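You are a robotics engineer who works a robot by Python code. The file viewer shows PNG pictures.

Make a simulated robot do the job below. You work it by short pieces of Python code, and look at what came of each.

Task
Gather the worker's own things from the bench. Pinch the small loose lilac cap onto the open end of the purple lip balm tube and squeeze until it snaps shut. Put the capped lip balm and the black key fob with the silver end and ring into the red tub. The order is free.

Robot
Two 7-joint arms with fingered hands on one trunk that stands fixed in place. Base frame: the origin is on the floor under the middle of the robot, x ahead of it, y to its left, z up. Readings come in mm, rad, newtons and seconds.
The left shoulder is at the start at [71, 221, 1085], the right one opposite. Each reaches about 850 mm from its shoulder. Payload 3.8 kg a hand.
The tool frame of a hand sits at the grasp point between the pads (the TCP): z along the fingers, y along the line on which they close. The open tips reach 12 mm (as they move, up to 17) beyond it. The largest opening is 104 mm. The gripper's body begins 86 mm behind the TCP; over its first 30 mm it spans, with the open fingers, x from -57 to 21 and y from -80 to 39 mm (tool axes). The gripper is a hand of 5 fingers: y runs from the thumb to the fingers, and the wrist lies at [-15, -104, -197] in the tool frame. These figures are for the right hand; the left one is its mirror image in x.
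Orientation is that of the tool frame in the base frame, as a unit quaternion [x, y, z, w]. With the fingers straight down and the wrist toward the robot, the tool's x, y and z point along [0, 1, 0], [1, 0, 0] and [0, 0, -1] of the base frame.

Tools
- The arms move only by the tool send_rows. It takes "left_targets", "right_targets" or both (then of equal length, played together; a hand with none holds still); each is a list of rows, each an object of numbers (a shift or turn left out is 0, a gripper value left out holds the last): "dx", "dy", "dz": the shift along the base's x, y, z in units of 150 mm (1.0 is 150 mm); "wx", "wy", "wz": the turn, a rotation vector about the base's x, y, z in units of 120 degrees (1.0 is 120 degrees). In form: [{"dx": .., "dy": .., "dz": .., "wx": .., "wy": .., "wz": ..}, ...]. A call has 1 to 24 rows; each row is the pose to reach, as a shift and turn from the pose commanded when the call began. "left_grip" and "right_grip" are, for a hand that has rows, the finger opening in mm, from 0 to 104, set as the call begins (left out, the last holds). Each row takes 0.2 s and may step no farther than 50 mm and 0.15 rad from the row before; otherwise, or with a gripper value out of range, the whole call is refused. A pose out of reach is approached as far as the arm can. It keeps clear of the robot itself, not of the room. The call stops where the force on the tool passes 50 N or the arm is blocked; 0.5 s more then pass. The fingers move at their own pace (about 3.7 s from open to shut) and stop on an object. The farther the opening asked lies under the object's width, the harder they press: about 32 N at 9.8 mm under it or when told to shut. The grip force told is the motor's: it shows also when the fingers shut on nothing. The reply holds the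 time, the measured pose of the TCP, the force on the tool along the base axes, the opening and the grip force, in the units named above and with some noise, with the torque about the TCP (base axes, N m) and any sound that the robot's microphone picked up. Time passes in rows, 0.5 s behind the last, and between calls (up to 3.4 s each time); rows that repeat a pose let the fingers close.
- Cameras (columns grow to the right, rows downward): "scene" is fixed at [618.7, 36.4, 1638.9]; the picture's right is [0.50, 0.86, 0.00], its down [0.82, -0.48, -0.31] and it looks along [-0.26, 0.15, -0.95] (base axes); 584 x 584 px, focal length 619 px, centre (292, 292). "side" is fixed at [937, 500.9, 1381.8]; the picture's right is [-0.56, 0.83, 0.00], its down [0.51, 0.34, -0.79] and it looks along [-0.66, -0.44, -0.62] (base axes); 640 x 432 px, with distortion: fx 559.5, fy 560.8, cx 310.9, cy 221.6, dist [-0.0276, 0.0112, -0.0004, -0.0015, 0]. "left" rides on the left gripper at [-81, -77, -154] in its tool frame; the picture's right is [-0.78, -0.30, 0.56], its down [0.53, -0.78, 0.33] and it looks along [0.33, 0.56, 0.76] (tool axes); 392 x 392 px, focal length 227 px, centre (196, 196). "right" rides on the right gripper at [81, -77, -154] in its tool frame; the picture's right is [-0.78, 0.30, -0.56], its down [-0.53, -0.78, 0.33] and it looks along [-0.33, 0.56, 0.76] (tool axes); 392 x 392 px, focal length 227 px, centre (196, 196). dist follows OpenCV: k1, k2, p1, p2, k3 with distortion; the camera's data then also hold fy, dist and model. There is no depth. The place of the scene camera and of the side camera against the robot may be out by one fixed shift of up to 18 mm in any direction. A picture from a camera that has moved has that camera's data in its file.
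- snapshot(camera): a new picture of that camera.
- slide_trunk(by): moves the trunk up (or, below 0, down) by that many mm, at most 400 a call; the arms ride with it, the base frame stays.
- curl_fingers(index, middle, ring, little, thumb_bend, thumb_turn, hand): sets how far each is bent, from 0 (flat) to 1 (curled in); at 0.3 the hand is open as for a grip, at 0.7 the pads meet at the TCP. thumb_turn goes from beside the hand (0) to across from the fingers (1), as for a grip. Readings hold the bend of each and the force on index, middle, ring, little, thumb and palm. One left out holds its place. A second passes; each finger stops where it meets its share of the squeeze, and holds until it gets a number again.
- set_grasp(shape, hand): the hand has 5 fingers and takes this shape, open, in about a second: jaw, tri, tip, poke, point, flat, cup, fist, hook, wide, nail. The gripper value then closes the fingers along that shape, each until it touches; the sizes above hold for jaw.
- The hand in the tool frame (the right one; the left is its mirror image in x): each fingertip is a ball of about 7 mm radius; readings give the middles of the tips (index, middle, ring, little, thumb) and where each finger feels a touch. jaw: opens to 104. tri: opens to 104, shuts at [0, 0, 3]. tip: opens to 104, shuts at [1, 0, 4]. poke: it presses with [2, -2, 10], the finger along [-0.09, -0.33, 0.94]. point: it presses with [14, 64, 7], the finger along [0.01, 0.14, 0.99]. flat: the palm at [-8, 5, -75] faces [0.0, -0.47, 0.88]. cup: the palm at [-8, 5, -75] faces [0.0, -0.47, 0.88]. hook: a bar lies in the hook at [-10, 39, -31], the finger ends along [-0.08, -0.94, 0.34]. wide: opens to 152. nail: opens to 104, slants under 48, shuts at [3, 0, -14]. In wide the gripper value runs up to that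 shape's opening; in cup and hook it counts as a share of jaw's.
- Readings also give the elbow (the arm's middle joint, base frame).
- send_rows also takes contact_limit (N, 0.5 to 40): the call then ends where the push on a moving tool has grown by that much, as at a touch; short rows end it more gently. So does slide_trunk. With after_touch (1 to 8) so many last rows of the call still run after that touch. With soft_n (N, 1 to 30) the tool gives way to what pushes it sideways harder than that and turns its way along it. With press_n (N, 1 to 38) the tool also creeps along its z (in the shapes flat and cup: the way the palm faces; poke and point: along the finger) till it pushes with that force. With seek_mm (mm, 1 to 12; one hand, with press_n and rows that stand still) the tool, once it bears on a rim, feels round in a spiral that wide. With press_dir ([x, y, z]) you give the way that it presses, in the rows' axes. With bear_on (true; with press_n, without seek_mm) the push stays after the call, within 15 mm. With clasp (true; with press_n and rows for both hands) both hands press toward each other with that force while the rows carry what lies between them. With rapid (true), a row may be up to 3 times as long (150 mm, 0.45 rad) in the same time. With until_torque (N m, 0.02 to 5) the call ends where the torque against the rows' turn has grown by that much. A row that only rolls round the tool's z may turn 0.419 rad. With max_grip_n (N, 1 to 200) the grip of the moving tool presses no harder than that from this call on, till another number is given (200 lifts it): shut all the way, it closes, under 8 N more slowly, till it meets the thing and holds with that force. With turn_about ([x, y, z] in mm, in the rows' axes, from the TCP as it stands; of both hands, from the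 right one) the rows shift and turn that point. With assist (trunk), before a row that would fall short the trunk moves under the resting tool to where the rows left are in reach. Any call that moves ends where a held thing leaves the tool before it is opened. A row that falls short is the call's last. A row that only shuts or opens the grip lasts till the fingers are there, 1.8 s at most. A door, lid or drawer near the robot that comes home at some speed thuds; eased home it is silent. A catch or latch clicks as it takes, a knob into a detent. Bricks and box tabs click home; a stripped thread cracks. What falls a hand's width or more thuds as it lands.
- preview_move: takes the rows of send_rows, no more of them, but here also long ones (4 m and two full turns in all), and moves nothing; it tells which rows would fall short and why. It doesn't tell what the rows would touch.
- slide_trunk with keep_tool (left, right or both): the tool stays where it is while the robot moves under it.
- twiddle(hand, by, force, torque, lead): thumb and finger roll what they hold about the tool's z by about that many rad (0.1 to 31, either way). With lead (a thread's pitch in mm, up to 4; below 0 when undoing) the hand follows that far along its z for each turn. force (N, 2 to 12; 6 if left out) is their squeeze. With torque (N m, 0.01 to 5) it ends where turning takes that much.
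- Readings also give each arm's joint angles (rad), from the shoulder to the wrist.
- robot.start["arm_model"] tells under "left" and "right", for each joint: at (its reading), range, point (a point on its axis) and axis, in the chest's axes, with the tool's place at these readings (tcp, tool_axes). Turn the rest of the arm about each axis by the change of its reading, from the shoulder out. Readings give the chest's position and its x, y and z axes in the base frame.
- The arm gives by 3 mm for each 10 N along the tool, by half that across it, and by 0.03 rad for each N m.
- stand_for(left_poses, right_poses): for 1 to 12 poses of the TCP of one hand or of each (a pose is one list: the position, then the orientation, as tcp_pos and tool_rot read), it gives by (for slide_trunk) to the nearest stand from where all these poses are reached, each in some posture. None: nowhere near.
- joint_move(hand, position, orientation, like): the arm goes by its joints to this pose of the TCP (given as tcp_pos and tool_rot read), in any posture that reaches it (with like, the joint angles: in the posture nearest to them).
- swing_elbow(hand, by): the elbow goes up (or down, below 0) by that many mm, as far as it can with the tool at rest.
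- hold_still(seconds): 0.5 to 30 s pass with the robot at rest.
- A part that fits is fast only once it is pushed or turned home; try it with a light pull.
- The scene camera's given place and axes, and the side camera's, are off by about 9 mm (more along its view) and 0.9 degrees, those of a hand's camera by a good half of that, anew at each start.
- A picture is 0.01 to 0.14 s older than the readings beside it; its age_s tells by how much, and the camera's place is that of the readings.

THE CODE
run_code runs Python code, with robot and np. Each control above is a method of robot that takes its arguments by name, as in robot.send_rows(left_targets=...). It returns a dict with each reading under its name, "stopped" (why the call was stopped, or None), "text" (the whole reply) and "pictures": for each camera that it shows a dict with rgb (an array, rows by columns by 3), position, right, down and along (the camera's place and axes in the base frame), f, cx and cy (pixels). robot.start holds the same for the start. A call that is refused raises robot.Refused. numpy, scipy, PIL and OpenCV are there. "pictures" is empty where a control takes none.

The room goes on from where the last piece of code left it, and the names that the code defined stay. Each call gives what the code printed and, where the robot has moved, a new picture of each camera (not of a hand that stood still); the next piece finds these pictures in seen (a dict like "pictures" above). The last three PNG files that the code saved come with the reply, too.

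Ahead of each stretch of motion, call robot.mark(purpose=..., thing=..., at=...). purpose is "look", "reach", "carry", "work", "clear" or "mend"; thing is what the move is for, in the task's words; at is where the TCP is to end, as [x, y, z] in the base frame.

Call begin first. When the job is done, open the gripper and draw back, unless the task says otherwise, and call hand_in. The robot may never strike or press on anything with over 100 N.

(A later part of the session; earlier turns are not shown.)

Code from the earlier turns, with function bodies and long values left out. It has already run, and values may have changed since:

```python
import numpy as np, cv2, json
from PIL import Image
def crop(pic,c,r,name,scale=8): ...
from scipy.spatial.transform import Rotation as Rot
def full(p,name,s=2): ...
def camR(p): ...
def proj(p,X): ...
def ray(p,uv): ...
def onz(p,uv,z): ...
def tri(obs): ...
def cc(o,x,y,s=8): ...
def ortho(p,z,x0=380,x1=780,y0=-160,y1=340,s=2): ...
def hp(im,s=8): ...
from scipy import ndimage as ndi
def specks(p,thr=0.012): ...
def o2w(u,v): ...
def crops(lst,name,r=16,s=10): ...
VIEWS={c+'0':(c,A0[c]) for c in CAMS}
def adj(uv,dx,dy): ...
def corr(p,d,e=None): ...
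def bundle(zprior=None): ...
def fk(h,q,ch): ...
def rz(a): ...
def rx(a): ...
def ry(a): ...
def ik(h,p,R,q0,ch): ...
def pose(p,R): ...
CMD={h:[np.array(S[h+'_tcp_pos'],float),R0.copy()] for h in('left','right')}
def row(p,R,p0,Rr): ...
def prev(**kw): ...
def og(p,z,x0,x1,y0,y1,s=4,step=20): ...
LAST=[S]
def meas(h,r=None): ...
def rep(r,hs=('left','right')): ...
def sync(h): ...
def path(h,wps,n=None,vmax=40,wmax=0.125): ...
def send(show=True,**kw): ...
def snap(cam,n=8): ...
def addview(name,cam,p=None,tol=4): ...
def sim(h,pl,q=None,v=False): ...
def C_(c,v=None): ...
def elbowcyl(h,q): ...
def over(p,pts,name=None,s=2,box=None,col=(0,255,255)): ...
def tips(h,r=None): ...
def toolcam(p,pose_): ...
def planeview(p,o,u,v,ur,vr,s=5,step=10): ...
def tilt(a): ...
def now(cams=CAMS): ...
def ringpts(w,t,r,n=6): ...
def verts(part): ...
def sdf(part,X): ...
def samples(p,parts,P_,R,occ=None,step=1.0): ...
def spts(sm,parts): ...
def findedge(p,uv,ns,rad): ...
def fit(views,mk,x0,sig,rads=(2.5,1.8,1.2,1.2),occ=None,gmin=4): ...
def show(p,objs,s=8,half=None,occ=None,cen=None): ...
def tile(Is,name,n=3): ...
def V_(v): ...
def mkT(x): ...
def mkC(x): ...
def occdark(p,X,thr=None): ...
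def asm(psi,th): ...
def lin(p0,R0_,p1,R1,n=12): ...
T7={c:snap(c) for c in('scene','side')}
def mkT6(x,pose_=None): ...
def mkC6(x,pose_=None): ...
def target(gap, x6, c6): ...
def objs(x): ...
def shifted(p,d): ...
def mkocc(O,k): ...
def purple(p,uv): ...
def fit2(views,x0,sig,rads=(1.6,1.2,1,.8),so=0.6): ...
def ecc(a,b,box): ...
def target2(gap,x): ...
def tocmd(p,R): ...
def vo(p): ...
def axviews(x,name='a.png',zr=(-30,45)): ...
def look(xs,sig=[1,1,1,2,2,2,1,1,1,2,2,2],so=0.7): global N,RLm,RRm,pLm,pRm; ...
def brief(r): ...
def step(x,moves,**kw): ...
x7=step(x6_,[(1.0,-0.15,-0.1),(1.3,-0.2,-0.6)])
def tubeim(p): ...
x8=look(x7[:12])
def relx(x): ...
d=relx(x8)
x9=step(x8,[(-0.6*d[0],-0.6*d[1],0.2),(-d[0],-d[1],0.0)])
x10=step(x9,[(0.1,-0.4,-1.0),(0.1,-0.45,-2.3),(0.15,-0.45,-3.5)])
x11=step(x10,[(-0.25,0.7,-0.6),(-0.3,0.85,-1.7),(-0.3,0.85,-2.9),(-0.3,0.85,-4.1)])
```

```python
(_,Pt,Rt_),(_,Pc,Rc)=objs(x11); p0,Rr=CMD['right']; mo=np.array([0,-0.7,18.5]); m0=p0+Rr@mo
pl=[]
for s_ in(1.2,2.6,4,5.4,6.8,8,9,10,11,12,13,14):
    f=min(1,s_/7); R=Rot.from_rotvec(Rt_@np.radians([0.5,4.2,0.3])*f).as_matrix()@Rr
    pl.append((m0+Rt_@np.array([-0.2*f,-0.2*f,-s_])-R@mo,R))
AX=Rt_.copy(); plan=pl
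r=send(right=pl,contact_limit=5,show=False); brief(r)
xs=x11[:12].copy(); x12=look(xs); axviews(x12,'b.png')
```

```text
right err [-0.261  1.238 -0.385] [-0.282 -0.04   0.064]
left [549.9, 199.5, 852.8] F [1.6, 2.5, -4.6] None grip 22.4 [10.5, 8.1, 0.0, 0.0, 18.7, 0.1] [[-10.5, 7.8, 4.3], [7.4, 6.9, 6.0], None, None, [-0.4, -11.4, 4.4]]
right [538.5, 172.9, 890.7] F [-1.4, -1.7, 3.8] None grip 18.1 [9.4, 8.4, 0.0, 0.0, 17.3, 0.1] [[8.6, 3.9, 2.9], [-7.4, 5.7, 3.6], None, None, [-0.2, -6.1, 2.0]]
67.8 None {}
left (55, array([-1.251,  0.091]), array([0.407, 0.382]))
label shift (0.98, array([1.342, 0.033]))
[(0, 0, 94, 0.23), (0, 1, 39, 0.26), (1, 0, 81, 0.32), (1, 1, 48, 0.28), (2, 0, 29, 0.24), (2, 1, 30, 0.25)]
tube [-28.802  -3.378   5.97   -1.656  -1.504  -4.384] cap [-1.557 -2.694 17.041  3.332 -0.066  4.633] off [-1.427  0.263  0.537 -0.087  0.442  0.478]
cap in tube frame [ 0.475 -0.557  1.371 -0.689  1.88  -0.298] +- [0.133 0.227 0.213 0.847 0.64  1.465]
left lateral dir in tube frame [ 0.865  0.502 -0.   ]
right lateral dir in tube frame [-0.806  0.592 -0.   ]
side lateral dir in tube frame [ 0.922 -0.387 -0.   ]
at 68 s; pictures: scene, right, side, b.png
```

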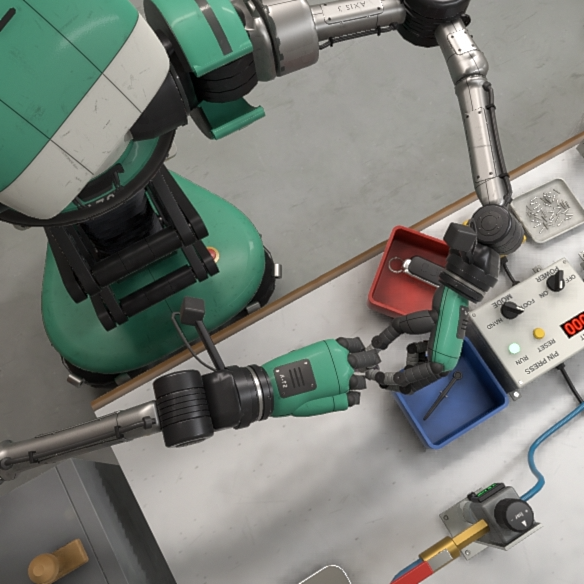

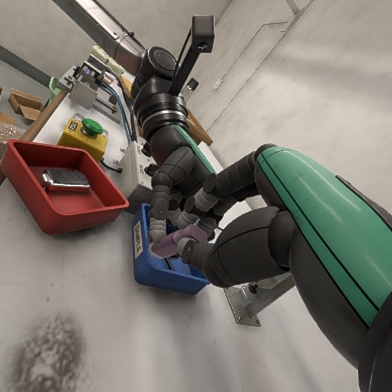

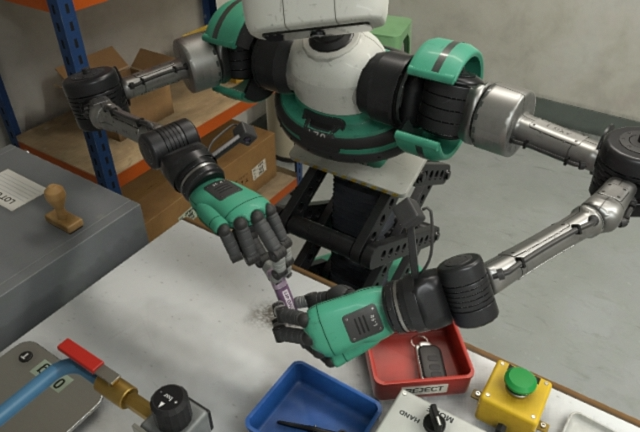

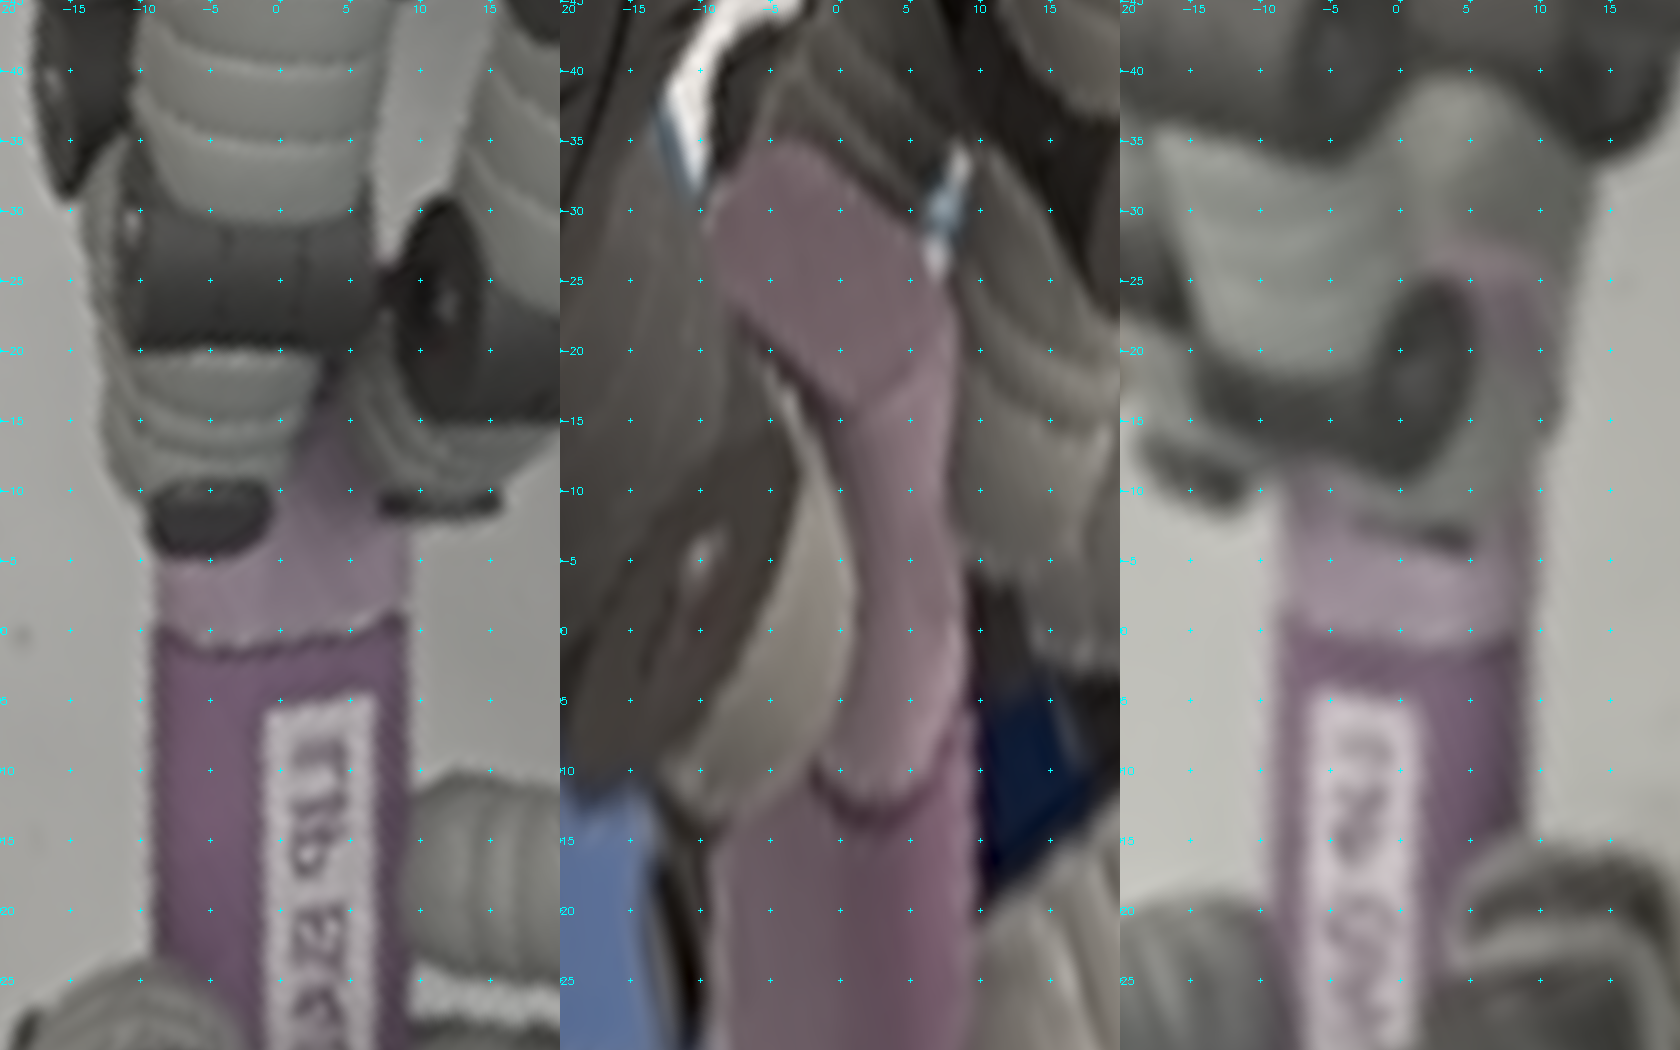

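```python
def push(ds,**kw):
    p0,R=CMD['right']; r=send(right=[(p0-AX[:,2]*d,R) for d in ds],show=False,**kw); brief(r)
    print('axial',AX.T@np.array(r['right_contact_force']),AX.T@np.array(r['left_contact_force']),[l for l in r['text'].split('\n') if not l.startswith(('left','right','chest','trunk'))]); return r
r=push([1,2,3,4,5,6],contact_limit=11,max_grip_n=28)
x13=look(x12[:12]); axviews(x13,'b.png')
```

```text
right err [-1.864 -0.775 -2.459] [-0.158  0.054  0.1  ]
left [550.1, 199.3, 853.6] F [1.1, 0.0, -1.4] None grip 15.2 [0.1, 0.0, 0.0, 0.1, 0.0, 0.0] None
right [537.7, 173.9, 883.5] F [-1.7, -1.7, 0.1] None grip 28.1 [19.4, 26.9, 0.0, 0.0, 25.5, 0.0] [[3.7, 1.8, 1.1], [-7.6, 14.3, 6.1], None, None, [-5.6, 0.8, 0.2]]
69.5 None {}
axial [-1.063 -1.816  1.167] [ 1.098 -0.399 -1.343] ['t: 69.5']
left (52, array([-0.129,  0.077]), array([0.328, 0.43 ]))
label shift (0.27, array([-1.293, -3.606]))
[(0, 0, 27, 0.2), (0, 1, 1, 0.19), (1, 0, 48, 0.25), (2, 0, 21, 0.34)]
tube [-27.534  -2.709   5.113  -0.895  -2.978 -12.254] cap [-1.568 -2.556 18.023  3.327  0.085  4.599] off [-0.359  0.046  0.395  0.061  0.964  1.506]
cap in tube frame [-0.784 -4.857 -5.589 -1.495  3.527  7.464] +- [1.126 1.136 0.73  2.027 2.039 3.19 ]
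left lateral dir in tube frame [ 0.787  0.616 -0.   ]
right lateral dir in tube frame [-0.884  0.467 -0.   ]
side lateral dir in tube frame [ 0.965 -0.264  0.   ]
at 72 s; pictures: scene, right, left, side, b.png
```

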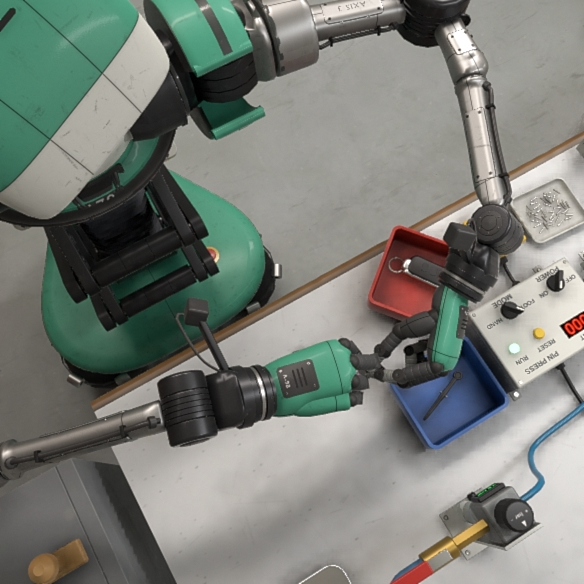

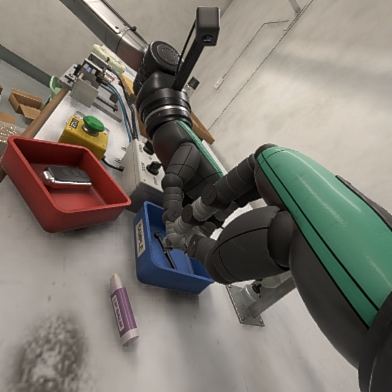

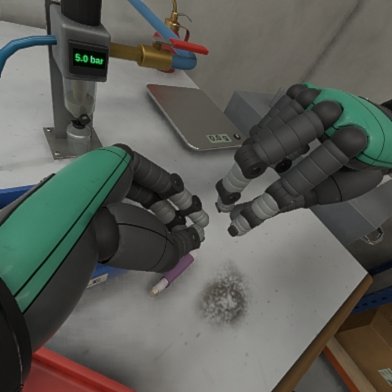

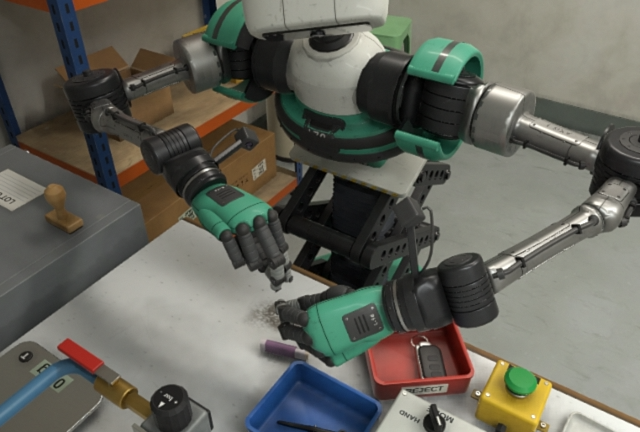

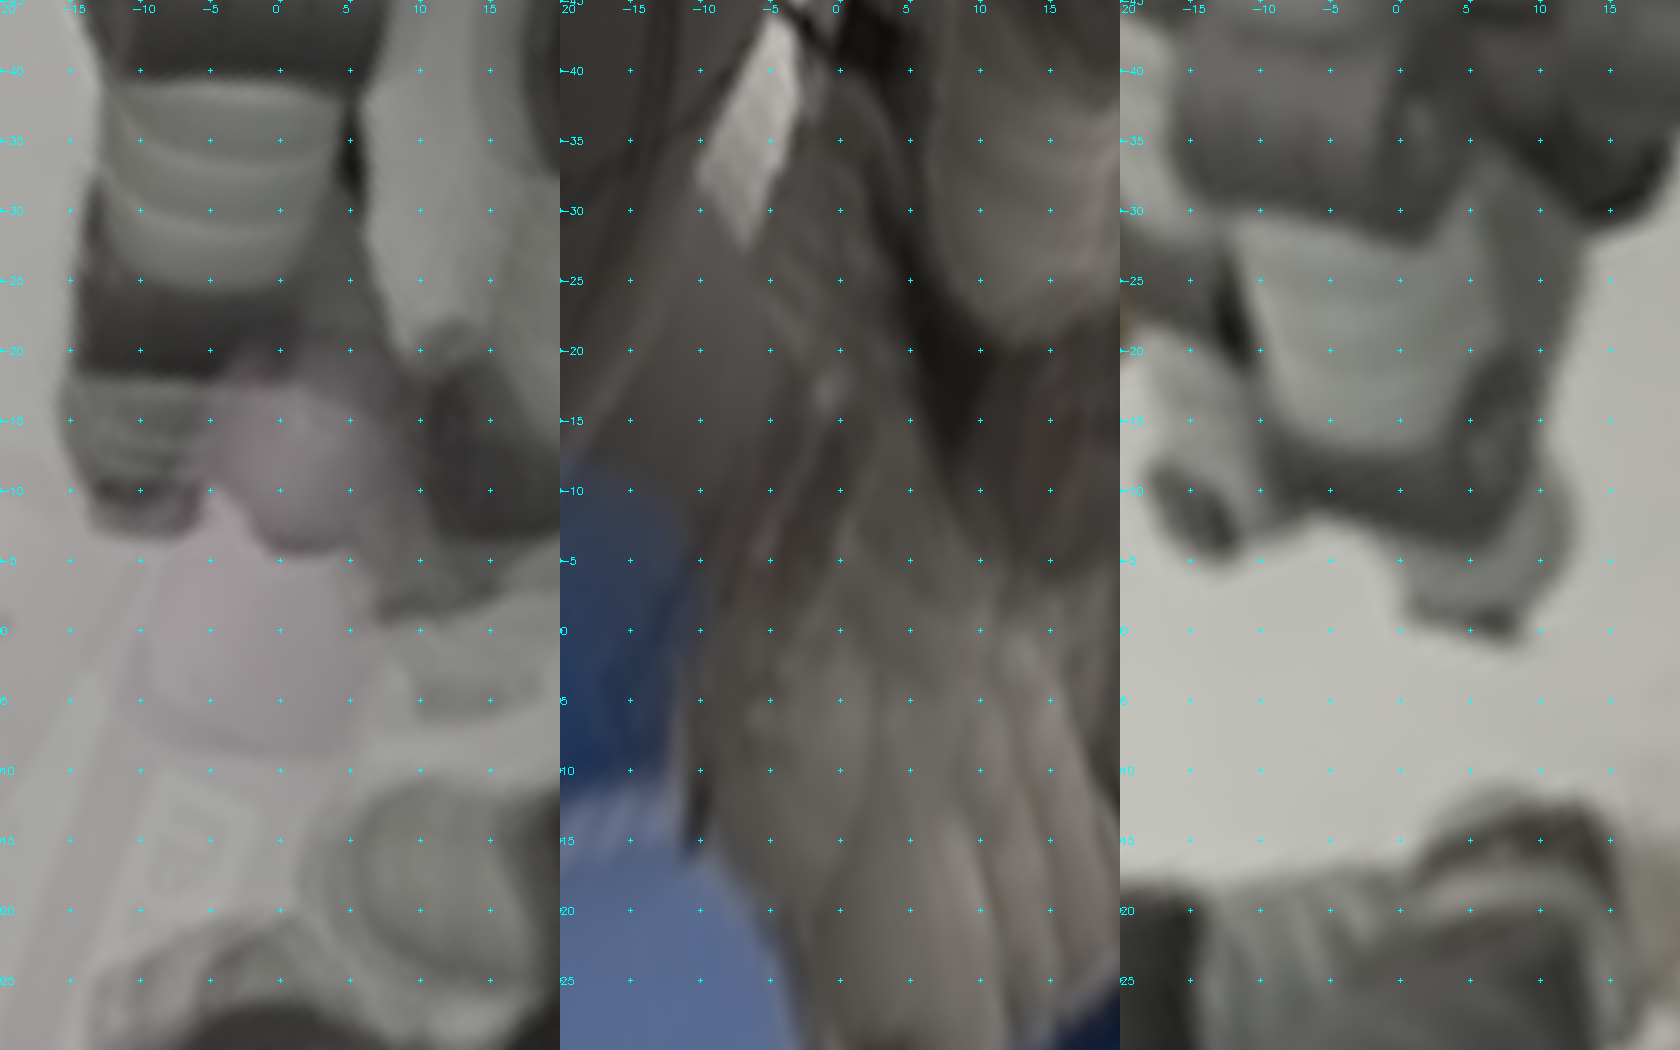

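```python
N=now()
full(N['scene'],'a.png',2); full(N['right'],'b.png',3); full(N['left'],'c.png',3); full(N['side'],'d.png',2)
def lilac(p):
    im=p['rgbf']; v=((im[...,0]+im[...,2])/2-im[...,1])/im.mean(2).clip(1); m=(v>0.08)&(im[...,2]>im[...,1]*1.03)&(im[...,0]>im[...,1]*1.06)&(im[...,0]<im[...,1]*1.6)&(im.mean(2)>45)
    L,n=ndi.label(m); return [(int((L==i).sum()),np.round(ndi.center_of_mass(L==i))[::-1].tolist()) for i in range(1,n+1) if (L==i).sum()>6]
for c in N: print(c,lilac(N[c]))
```

```text
scene [(7, [358.0, 373.0])]
side [(359, [279.0, 348.0])]
left [(19, [176.0, 37.0]), (9, [174.0, 48.0]), (371, [178.0, 268.0])]
right [(7, [209.0, 39.0]), (565, [125.0, 310.0])]
at 72 s; pictures: b.png, c.png, d.png
```

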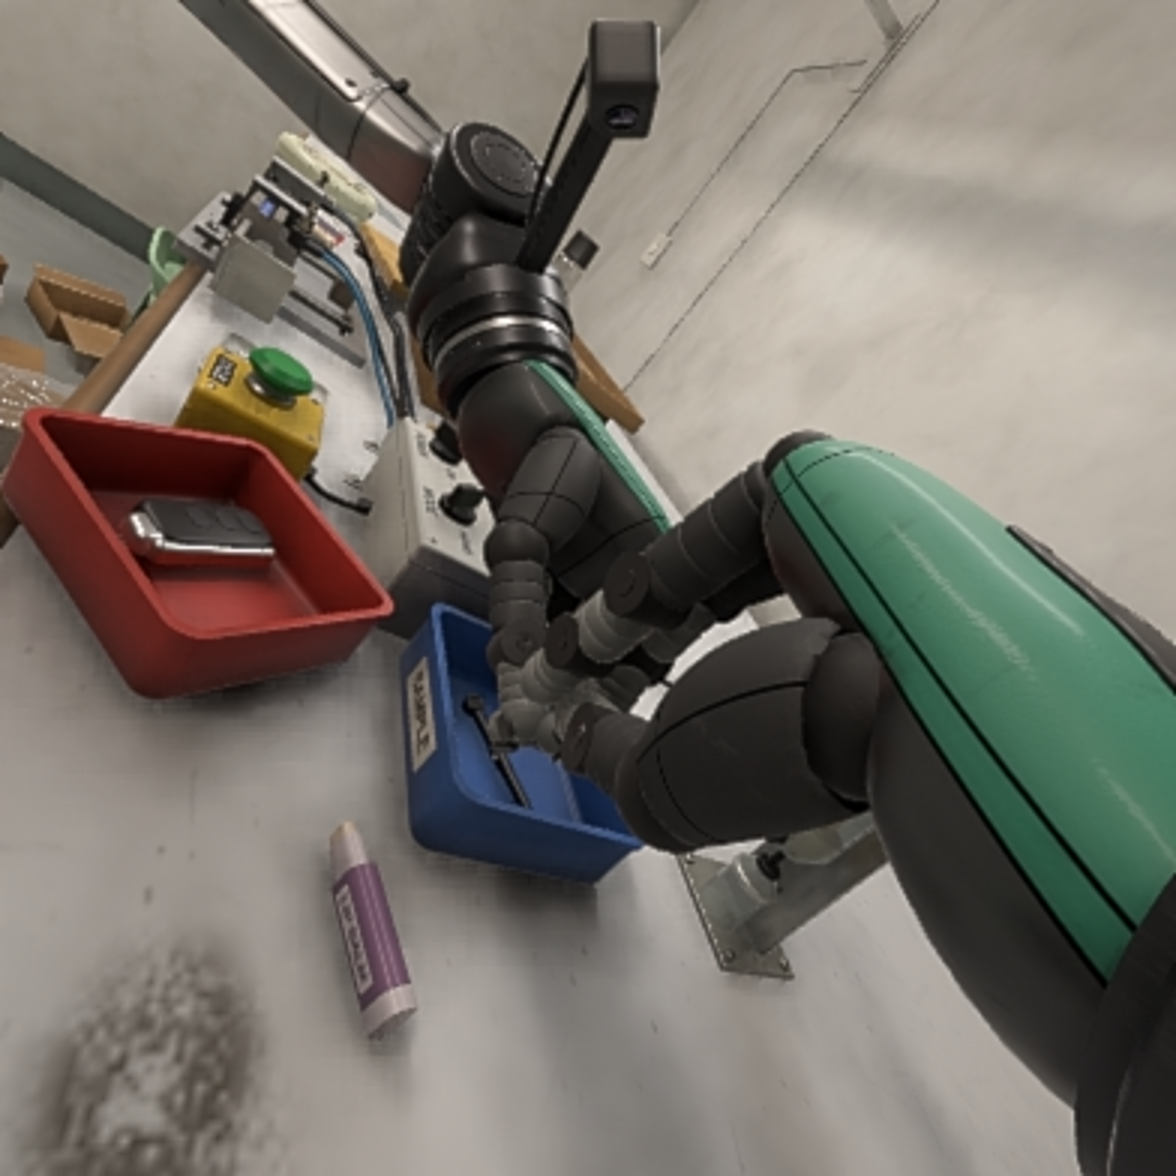

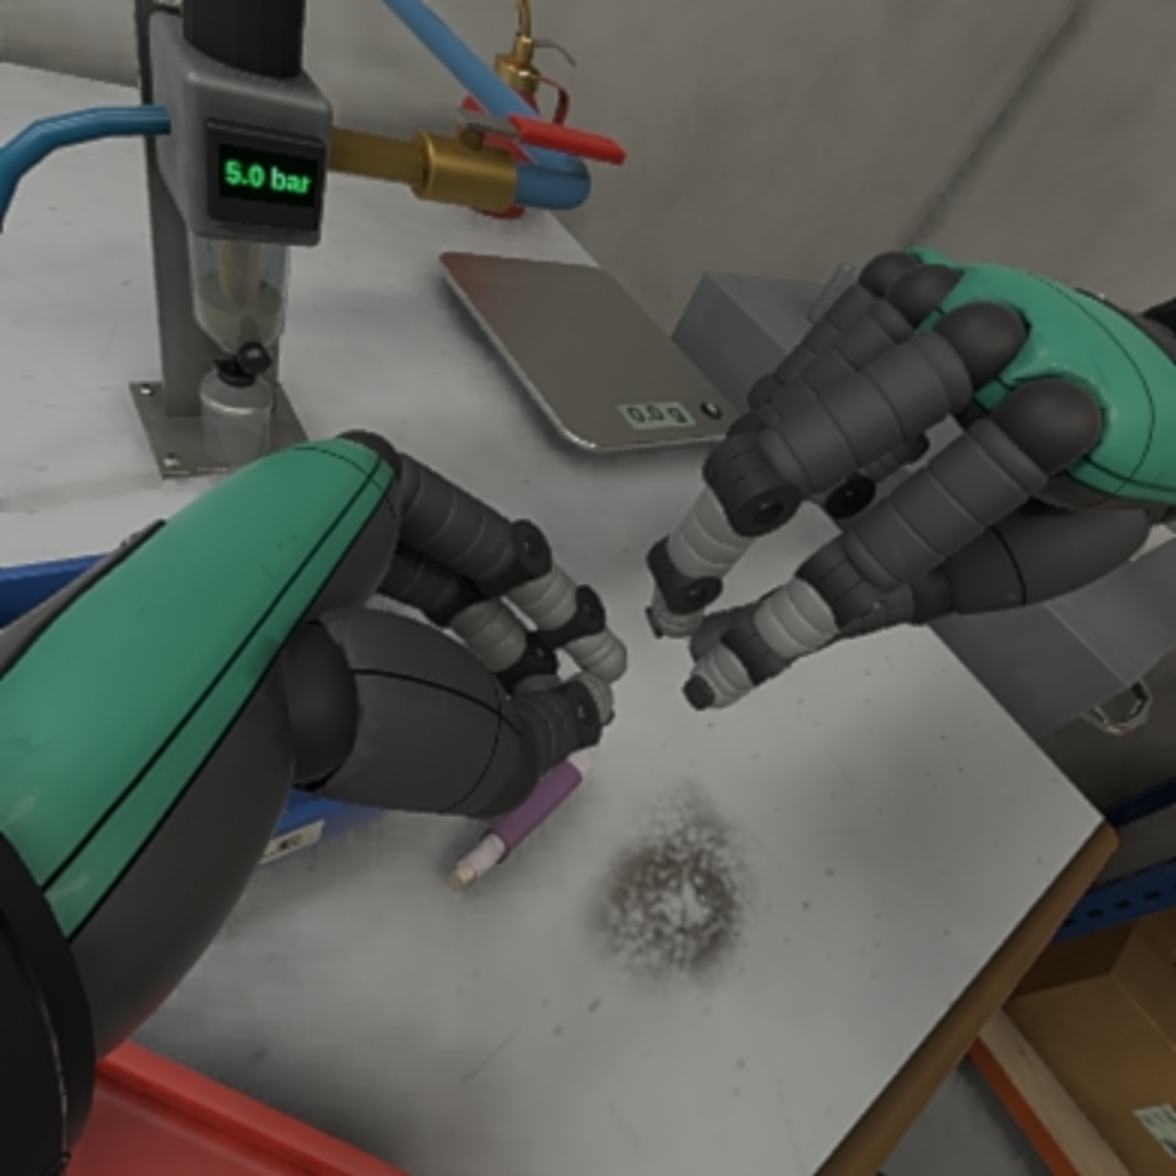

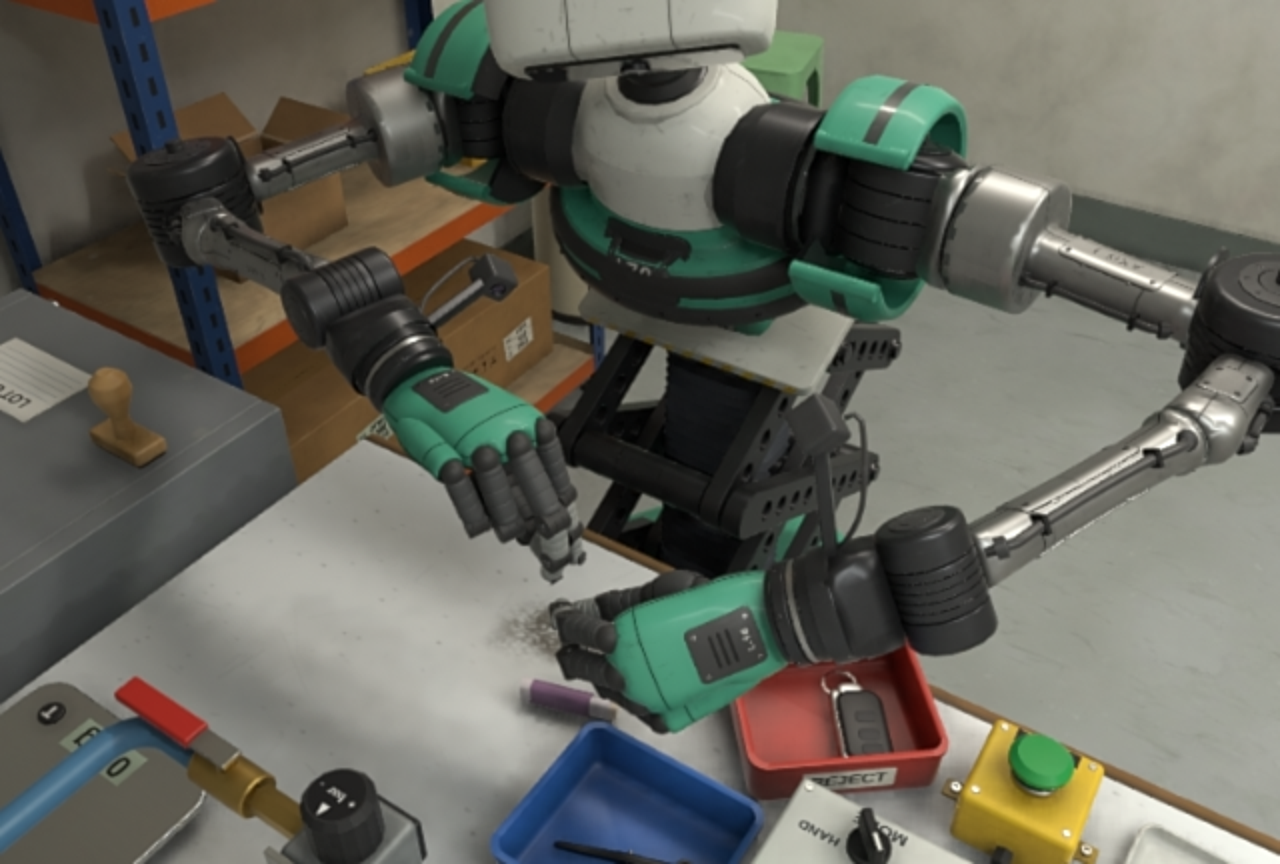

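View /workdir/runs/start0/a.png

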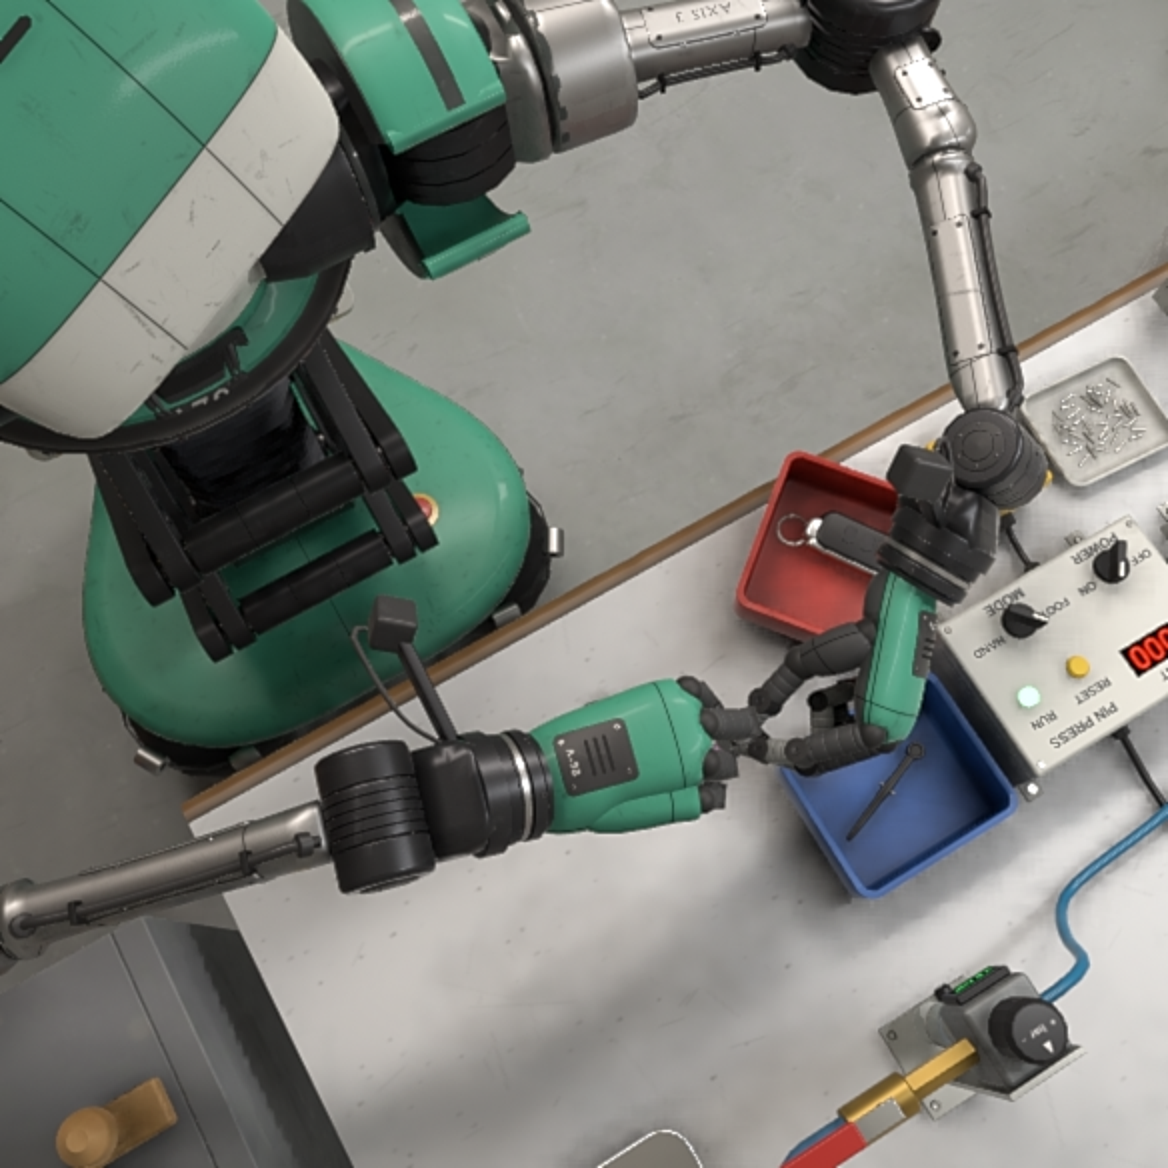

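```python
def chroma(p):
    im=p['rgbf']; v=(np.minimum(im[...,0],im[...,2]*1.03)-im[...,1])/(im.mean(2)+15); return v
def dv(a,b):
    d=cv2.GaussianBlur(chroma(a)-chroma(b),(0,0),0.8); I=a['rgb'].copy()//2; I[d>0.03]=(255,0,255); return cv2.resize(I,None,fx=2,fy=2,interpolation=cv2.INTER_NEAREST)
Image.fromarray(dv(N['scene'],T7['scene'])).save('a.png');Image.fromarray(dv(N['side'],T7['side'])).save('b.png')
I=N['right']['rgb']//2; I[cv2.GaussianBlur(chroma(N['right']),(0,0),.7)>0.015]=(255,0,255)
Image.fromarray(np.hstack([dv(N['left'],VIEWS['left7'][1]),cv2.resize(I,None,fx=2,fy=2,interpolation=cv2.INTER_NEAREST)])).save('c.png')
print(r['text'])
```

```text
t: 69.5
left_tcp_pos: [550.1, 199.3, 853.6]
left_tool_rot: [0.693, 0.534, -0.385, 0.293]
left_contact_force: [1.1, 0.0, -1.4]
left_ft_torque: [0.05, -0.01, 0.06]
left_grip_width: 10.6
left_gripper_force: 15.2
left_shape: tri
left_bend: [0.7, 0.72, 1.0, 1.0, 0.67, 1.0]
left_finger forces: [0.1, 0.0, 0.0, 0.1, 0.0, 0.0]
left_fingertips: [[-6.1, 8.2, 2.9], [9.7, 2.8, -0.8], [25.2, -3.9, -65.7], [37.1, -5.8, -71.1], [-2.3, 0.5, -3.6]]
left_joint angles: [2.19, 1.435, -1.861, 1.873, 2.564, -0.745, 0.056]
left_elbow: [184.8, 508.7, 968.5]
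right_tcp_pos: [537.7, 173.9, 883.5]
right_tool_rot: [0.126, 0.95, 0.285, 0.029]
right_contact_force: [-1.7, -1.7, 0.1]
right_ft_torque: [0.0, 0.04, -0.03]
right_grip_width: 2.6
right_gripper_force: 28.1
right_shape: tri
right_bend: [0.74, 0.59, 1.0, 1.0, 0.69, 1.0]
right_finger forces: [19.4, 26.9, 0.0, 0.0, 25.5, 0.0]
right_fingertips: [[6.3, -4.9, -1.7], [-6.9, 18.5, 7.1], [-24.9, -4.4, -66.3], [-36.3, -5.6, -71.2], [-10.4, -2.6, -1.5]]
right_touch: [[3.7, 1.8, 1.1], [-7.6, 14.3, 6.1], -, -, [-5.6, 0.8, 0.2]]
right_joint angles: [1.841, 0.452, -1.356, 1.775, 1.527, -0.525, -0.012]
right_elbow: [391.2, -323.4, 935.5]
right joints allow a turn about the tool's z of: [0.0, 0.0]
trunk travel left (down, up): [-69.0, 387.0]
chest position: [80.2, -1.3, 977.4]
chest axes: [[0.9253, 0.0, -0.3793], [0.0, 1.0, -0.0001], [0.3793, 0.0001, 0.9253]]
at 72 s; pictures: a.png, b.png, c.png
```

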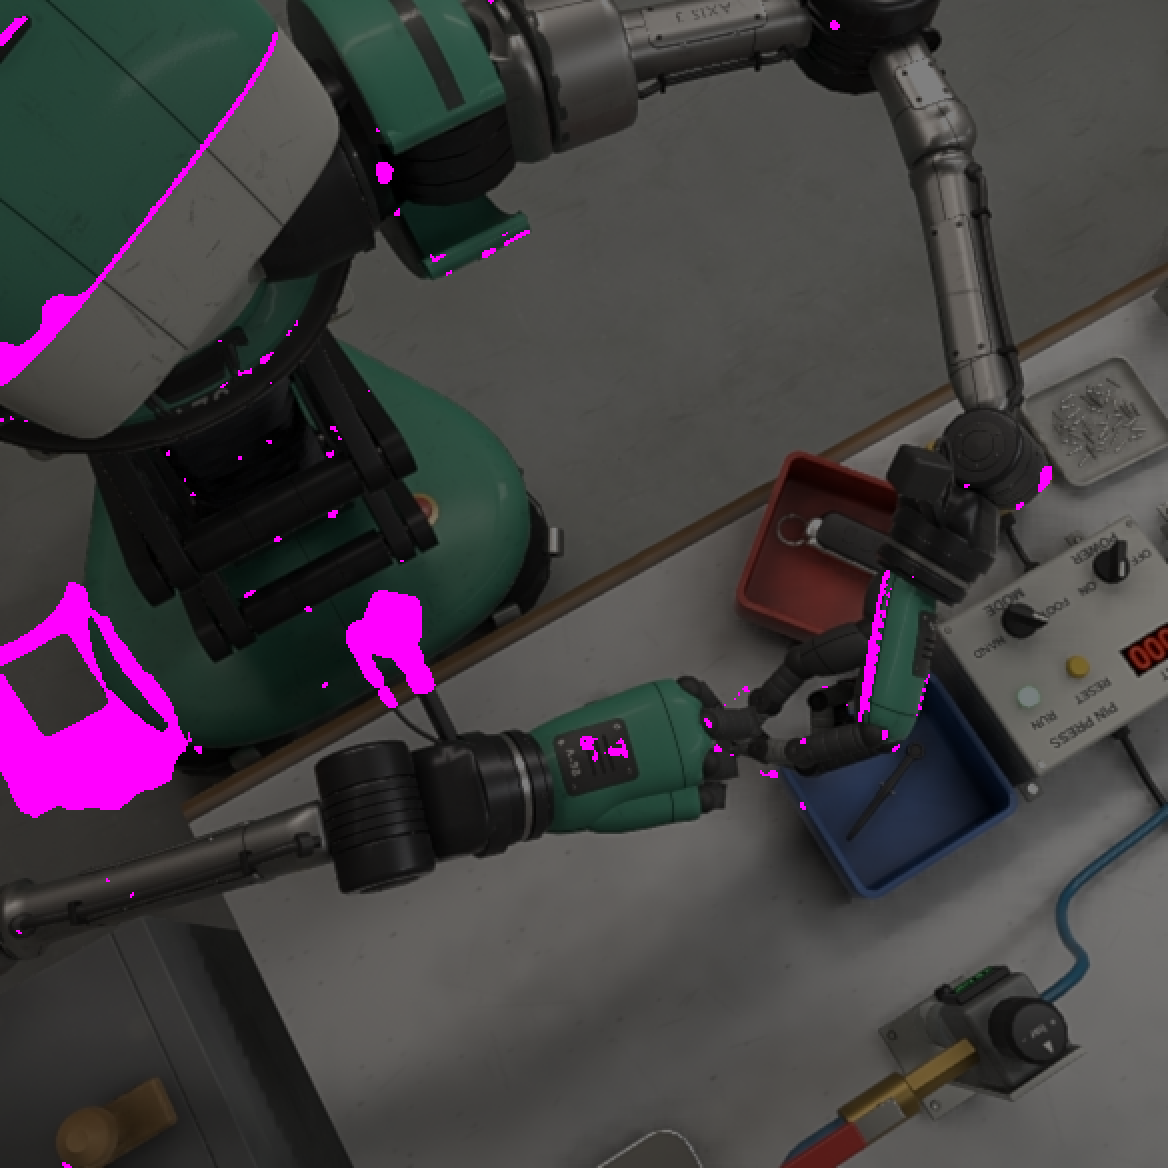

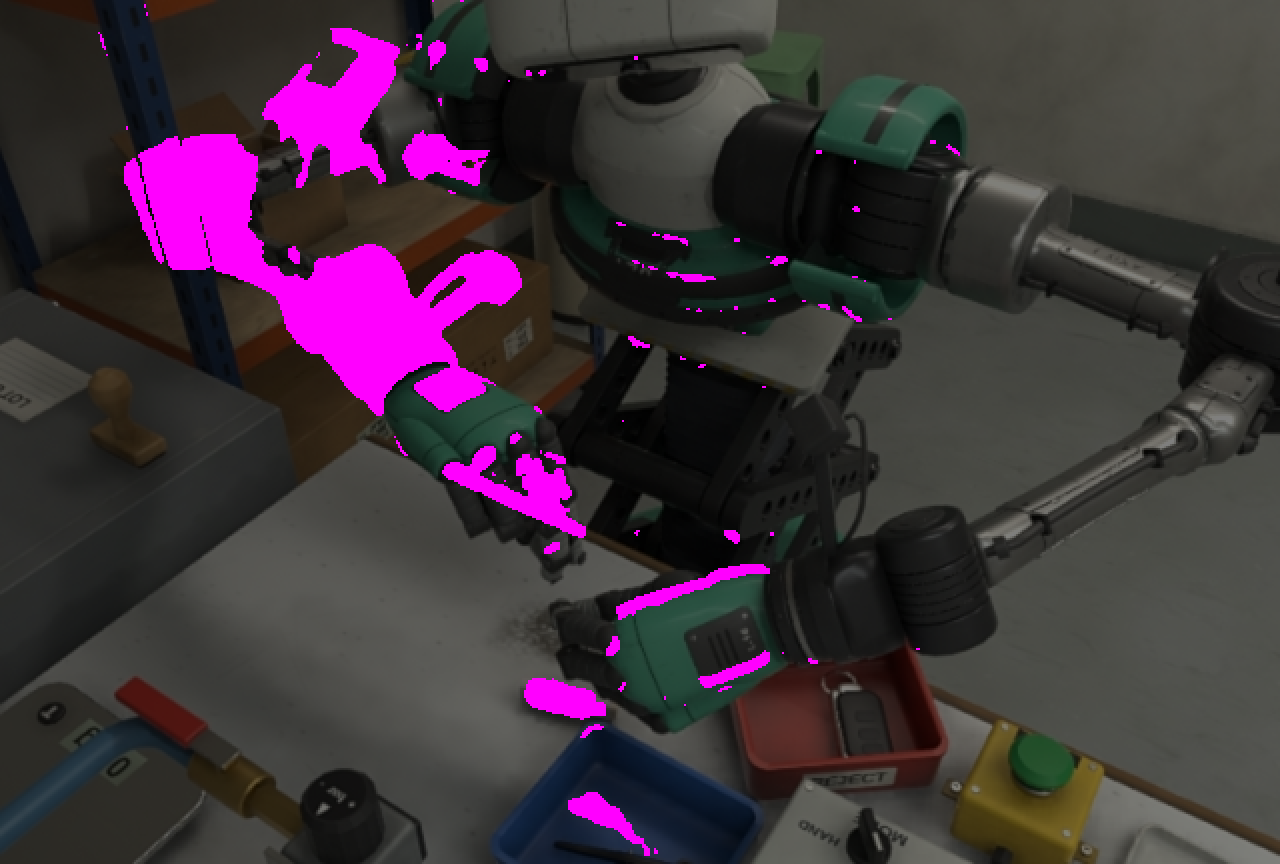

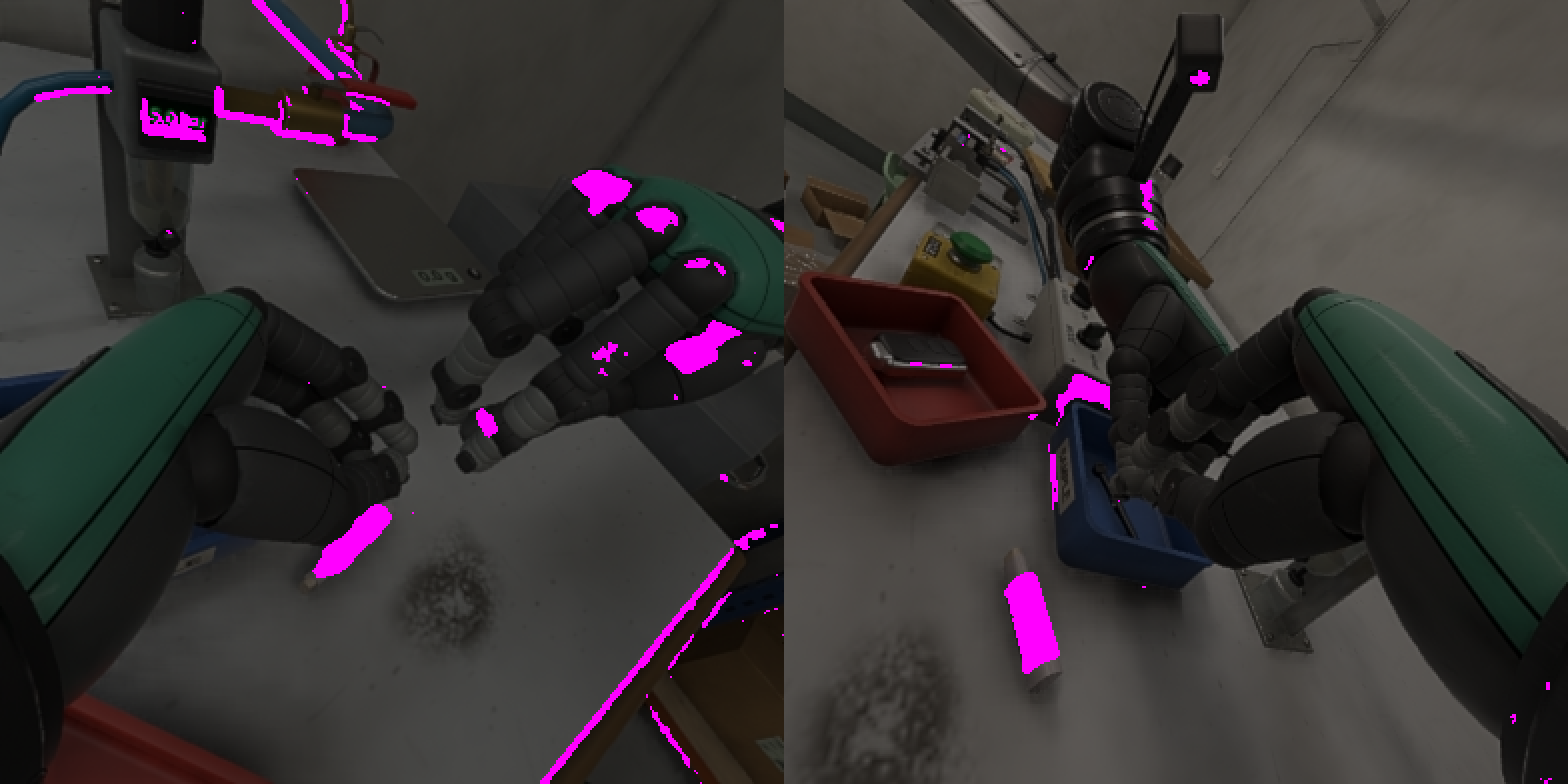

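```python
r=robot.hold_still(seconds=0.5); LAST[0]=r; print(r['text'])
M=np.vstack([np.hstack([og(N[c],756,340,1100,-400,700,0.85,100) for c in cc_]) for cc_ in(('left','side'),('right','scene'))])
Image.fromarray(M).save('a.png')
```

```text
t: 72.1
left_tcp_pos: [549.5, 199.1, 853.2]
left_tool_rot: [0.693, 0.534, -0.387, 0.292]
left_contact_force: [-0.3, -0.5, 1.1]
left_mean force: [-0.07, 0.21, 0.0]
left_ft_torque: [0.03, 0.01, 0.0]
left_grip_width: 1.1
left_gripper_force: 2.7
left_shape: tri
left_bend: [0.68, 0.72, 0.99, 1.0, 0.74, 1.0]
left_finger forces: [0.0, 0.1, 0.1, 0.0, 0.0, 0.0]
left_fingertips: [[-9.4, 8.0, 3.7], [9.5, -0.2, 1.4], [24.7, -6.0, -60.6], [37.0, -7.1, -66.7], [-1.0, -2.2, -0.1]]
left_joint angles: [2.19, 1.435, -1.862, 1.873, 2.564, -0.747, 0.056]
left_elbow: [184.8, 508.7, 968.5]
right_tcp_pos: [539.3, 174.1, 884.5]
right_tool_rot: [0.127, 0.95, 0.284, 0.031]
right_contact_force: [-0.1, -0.1, -0.7]
right_mean force: [-0.07, 0.37, 0.16]
right_ft_torque: [0.02, 0.0, 0.0]
right_grip_width: 0.0
right_gripper_force: 4.3
right_shape: tri
right_bend: [0.72, 0.7, 1.0, 1.0, 0.73, 1.0]
right_finger forces: [0.0, 0.1, 0.0, 0.1, 0.0, 0.0]
right_fingertips: [[8.8, -1.4, 2.4], [-9.4, 6.5, 4.3], [-24.8, -4.2, -64.8], [-36.7, -6.6, -69.4], [-0.1, 1.8, -1.7]]
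right_joint angles: [1.841, 0.452, -1.356, 1.772, 1.527, -0.525, -0.014]
right_elbow: [391.2, -323.4, 935.5]
trunk travel left (down, up): [-69.0, 387.0]
chest position: [80.2, -1.3, 977.4]
chest axes: [[0.9253, 0.0, -0.3793], [0.0, 1.0, -0.0001], [0.3793, 0.0001, 0.9253]]
at 72 s; pictures: scene, side, a.png
```

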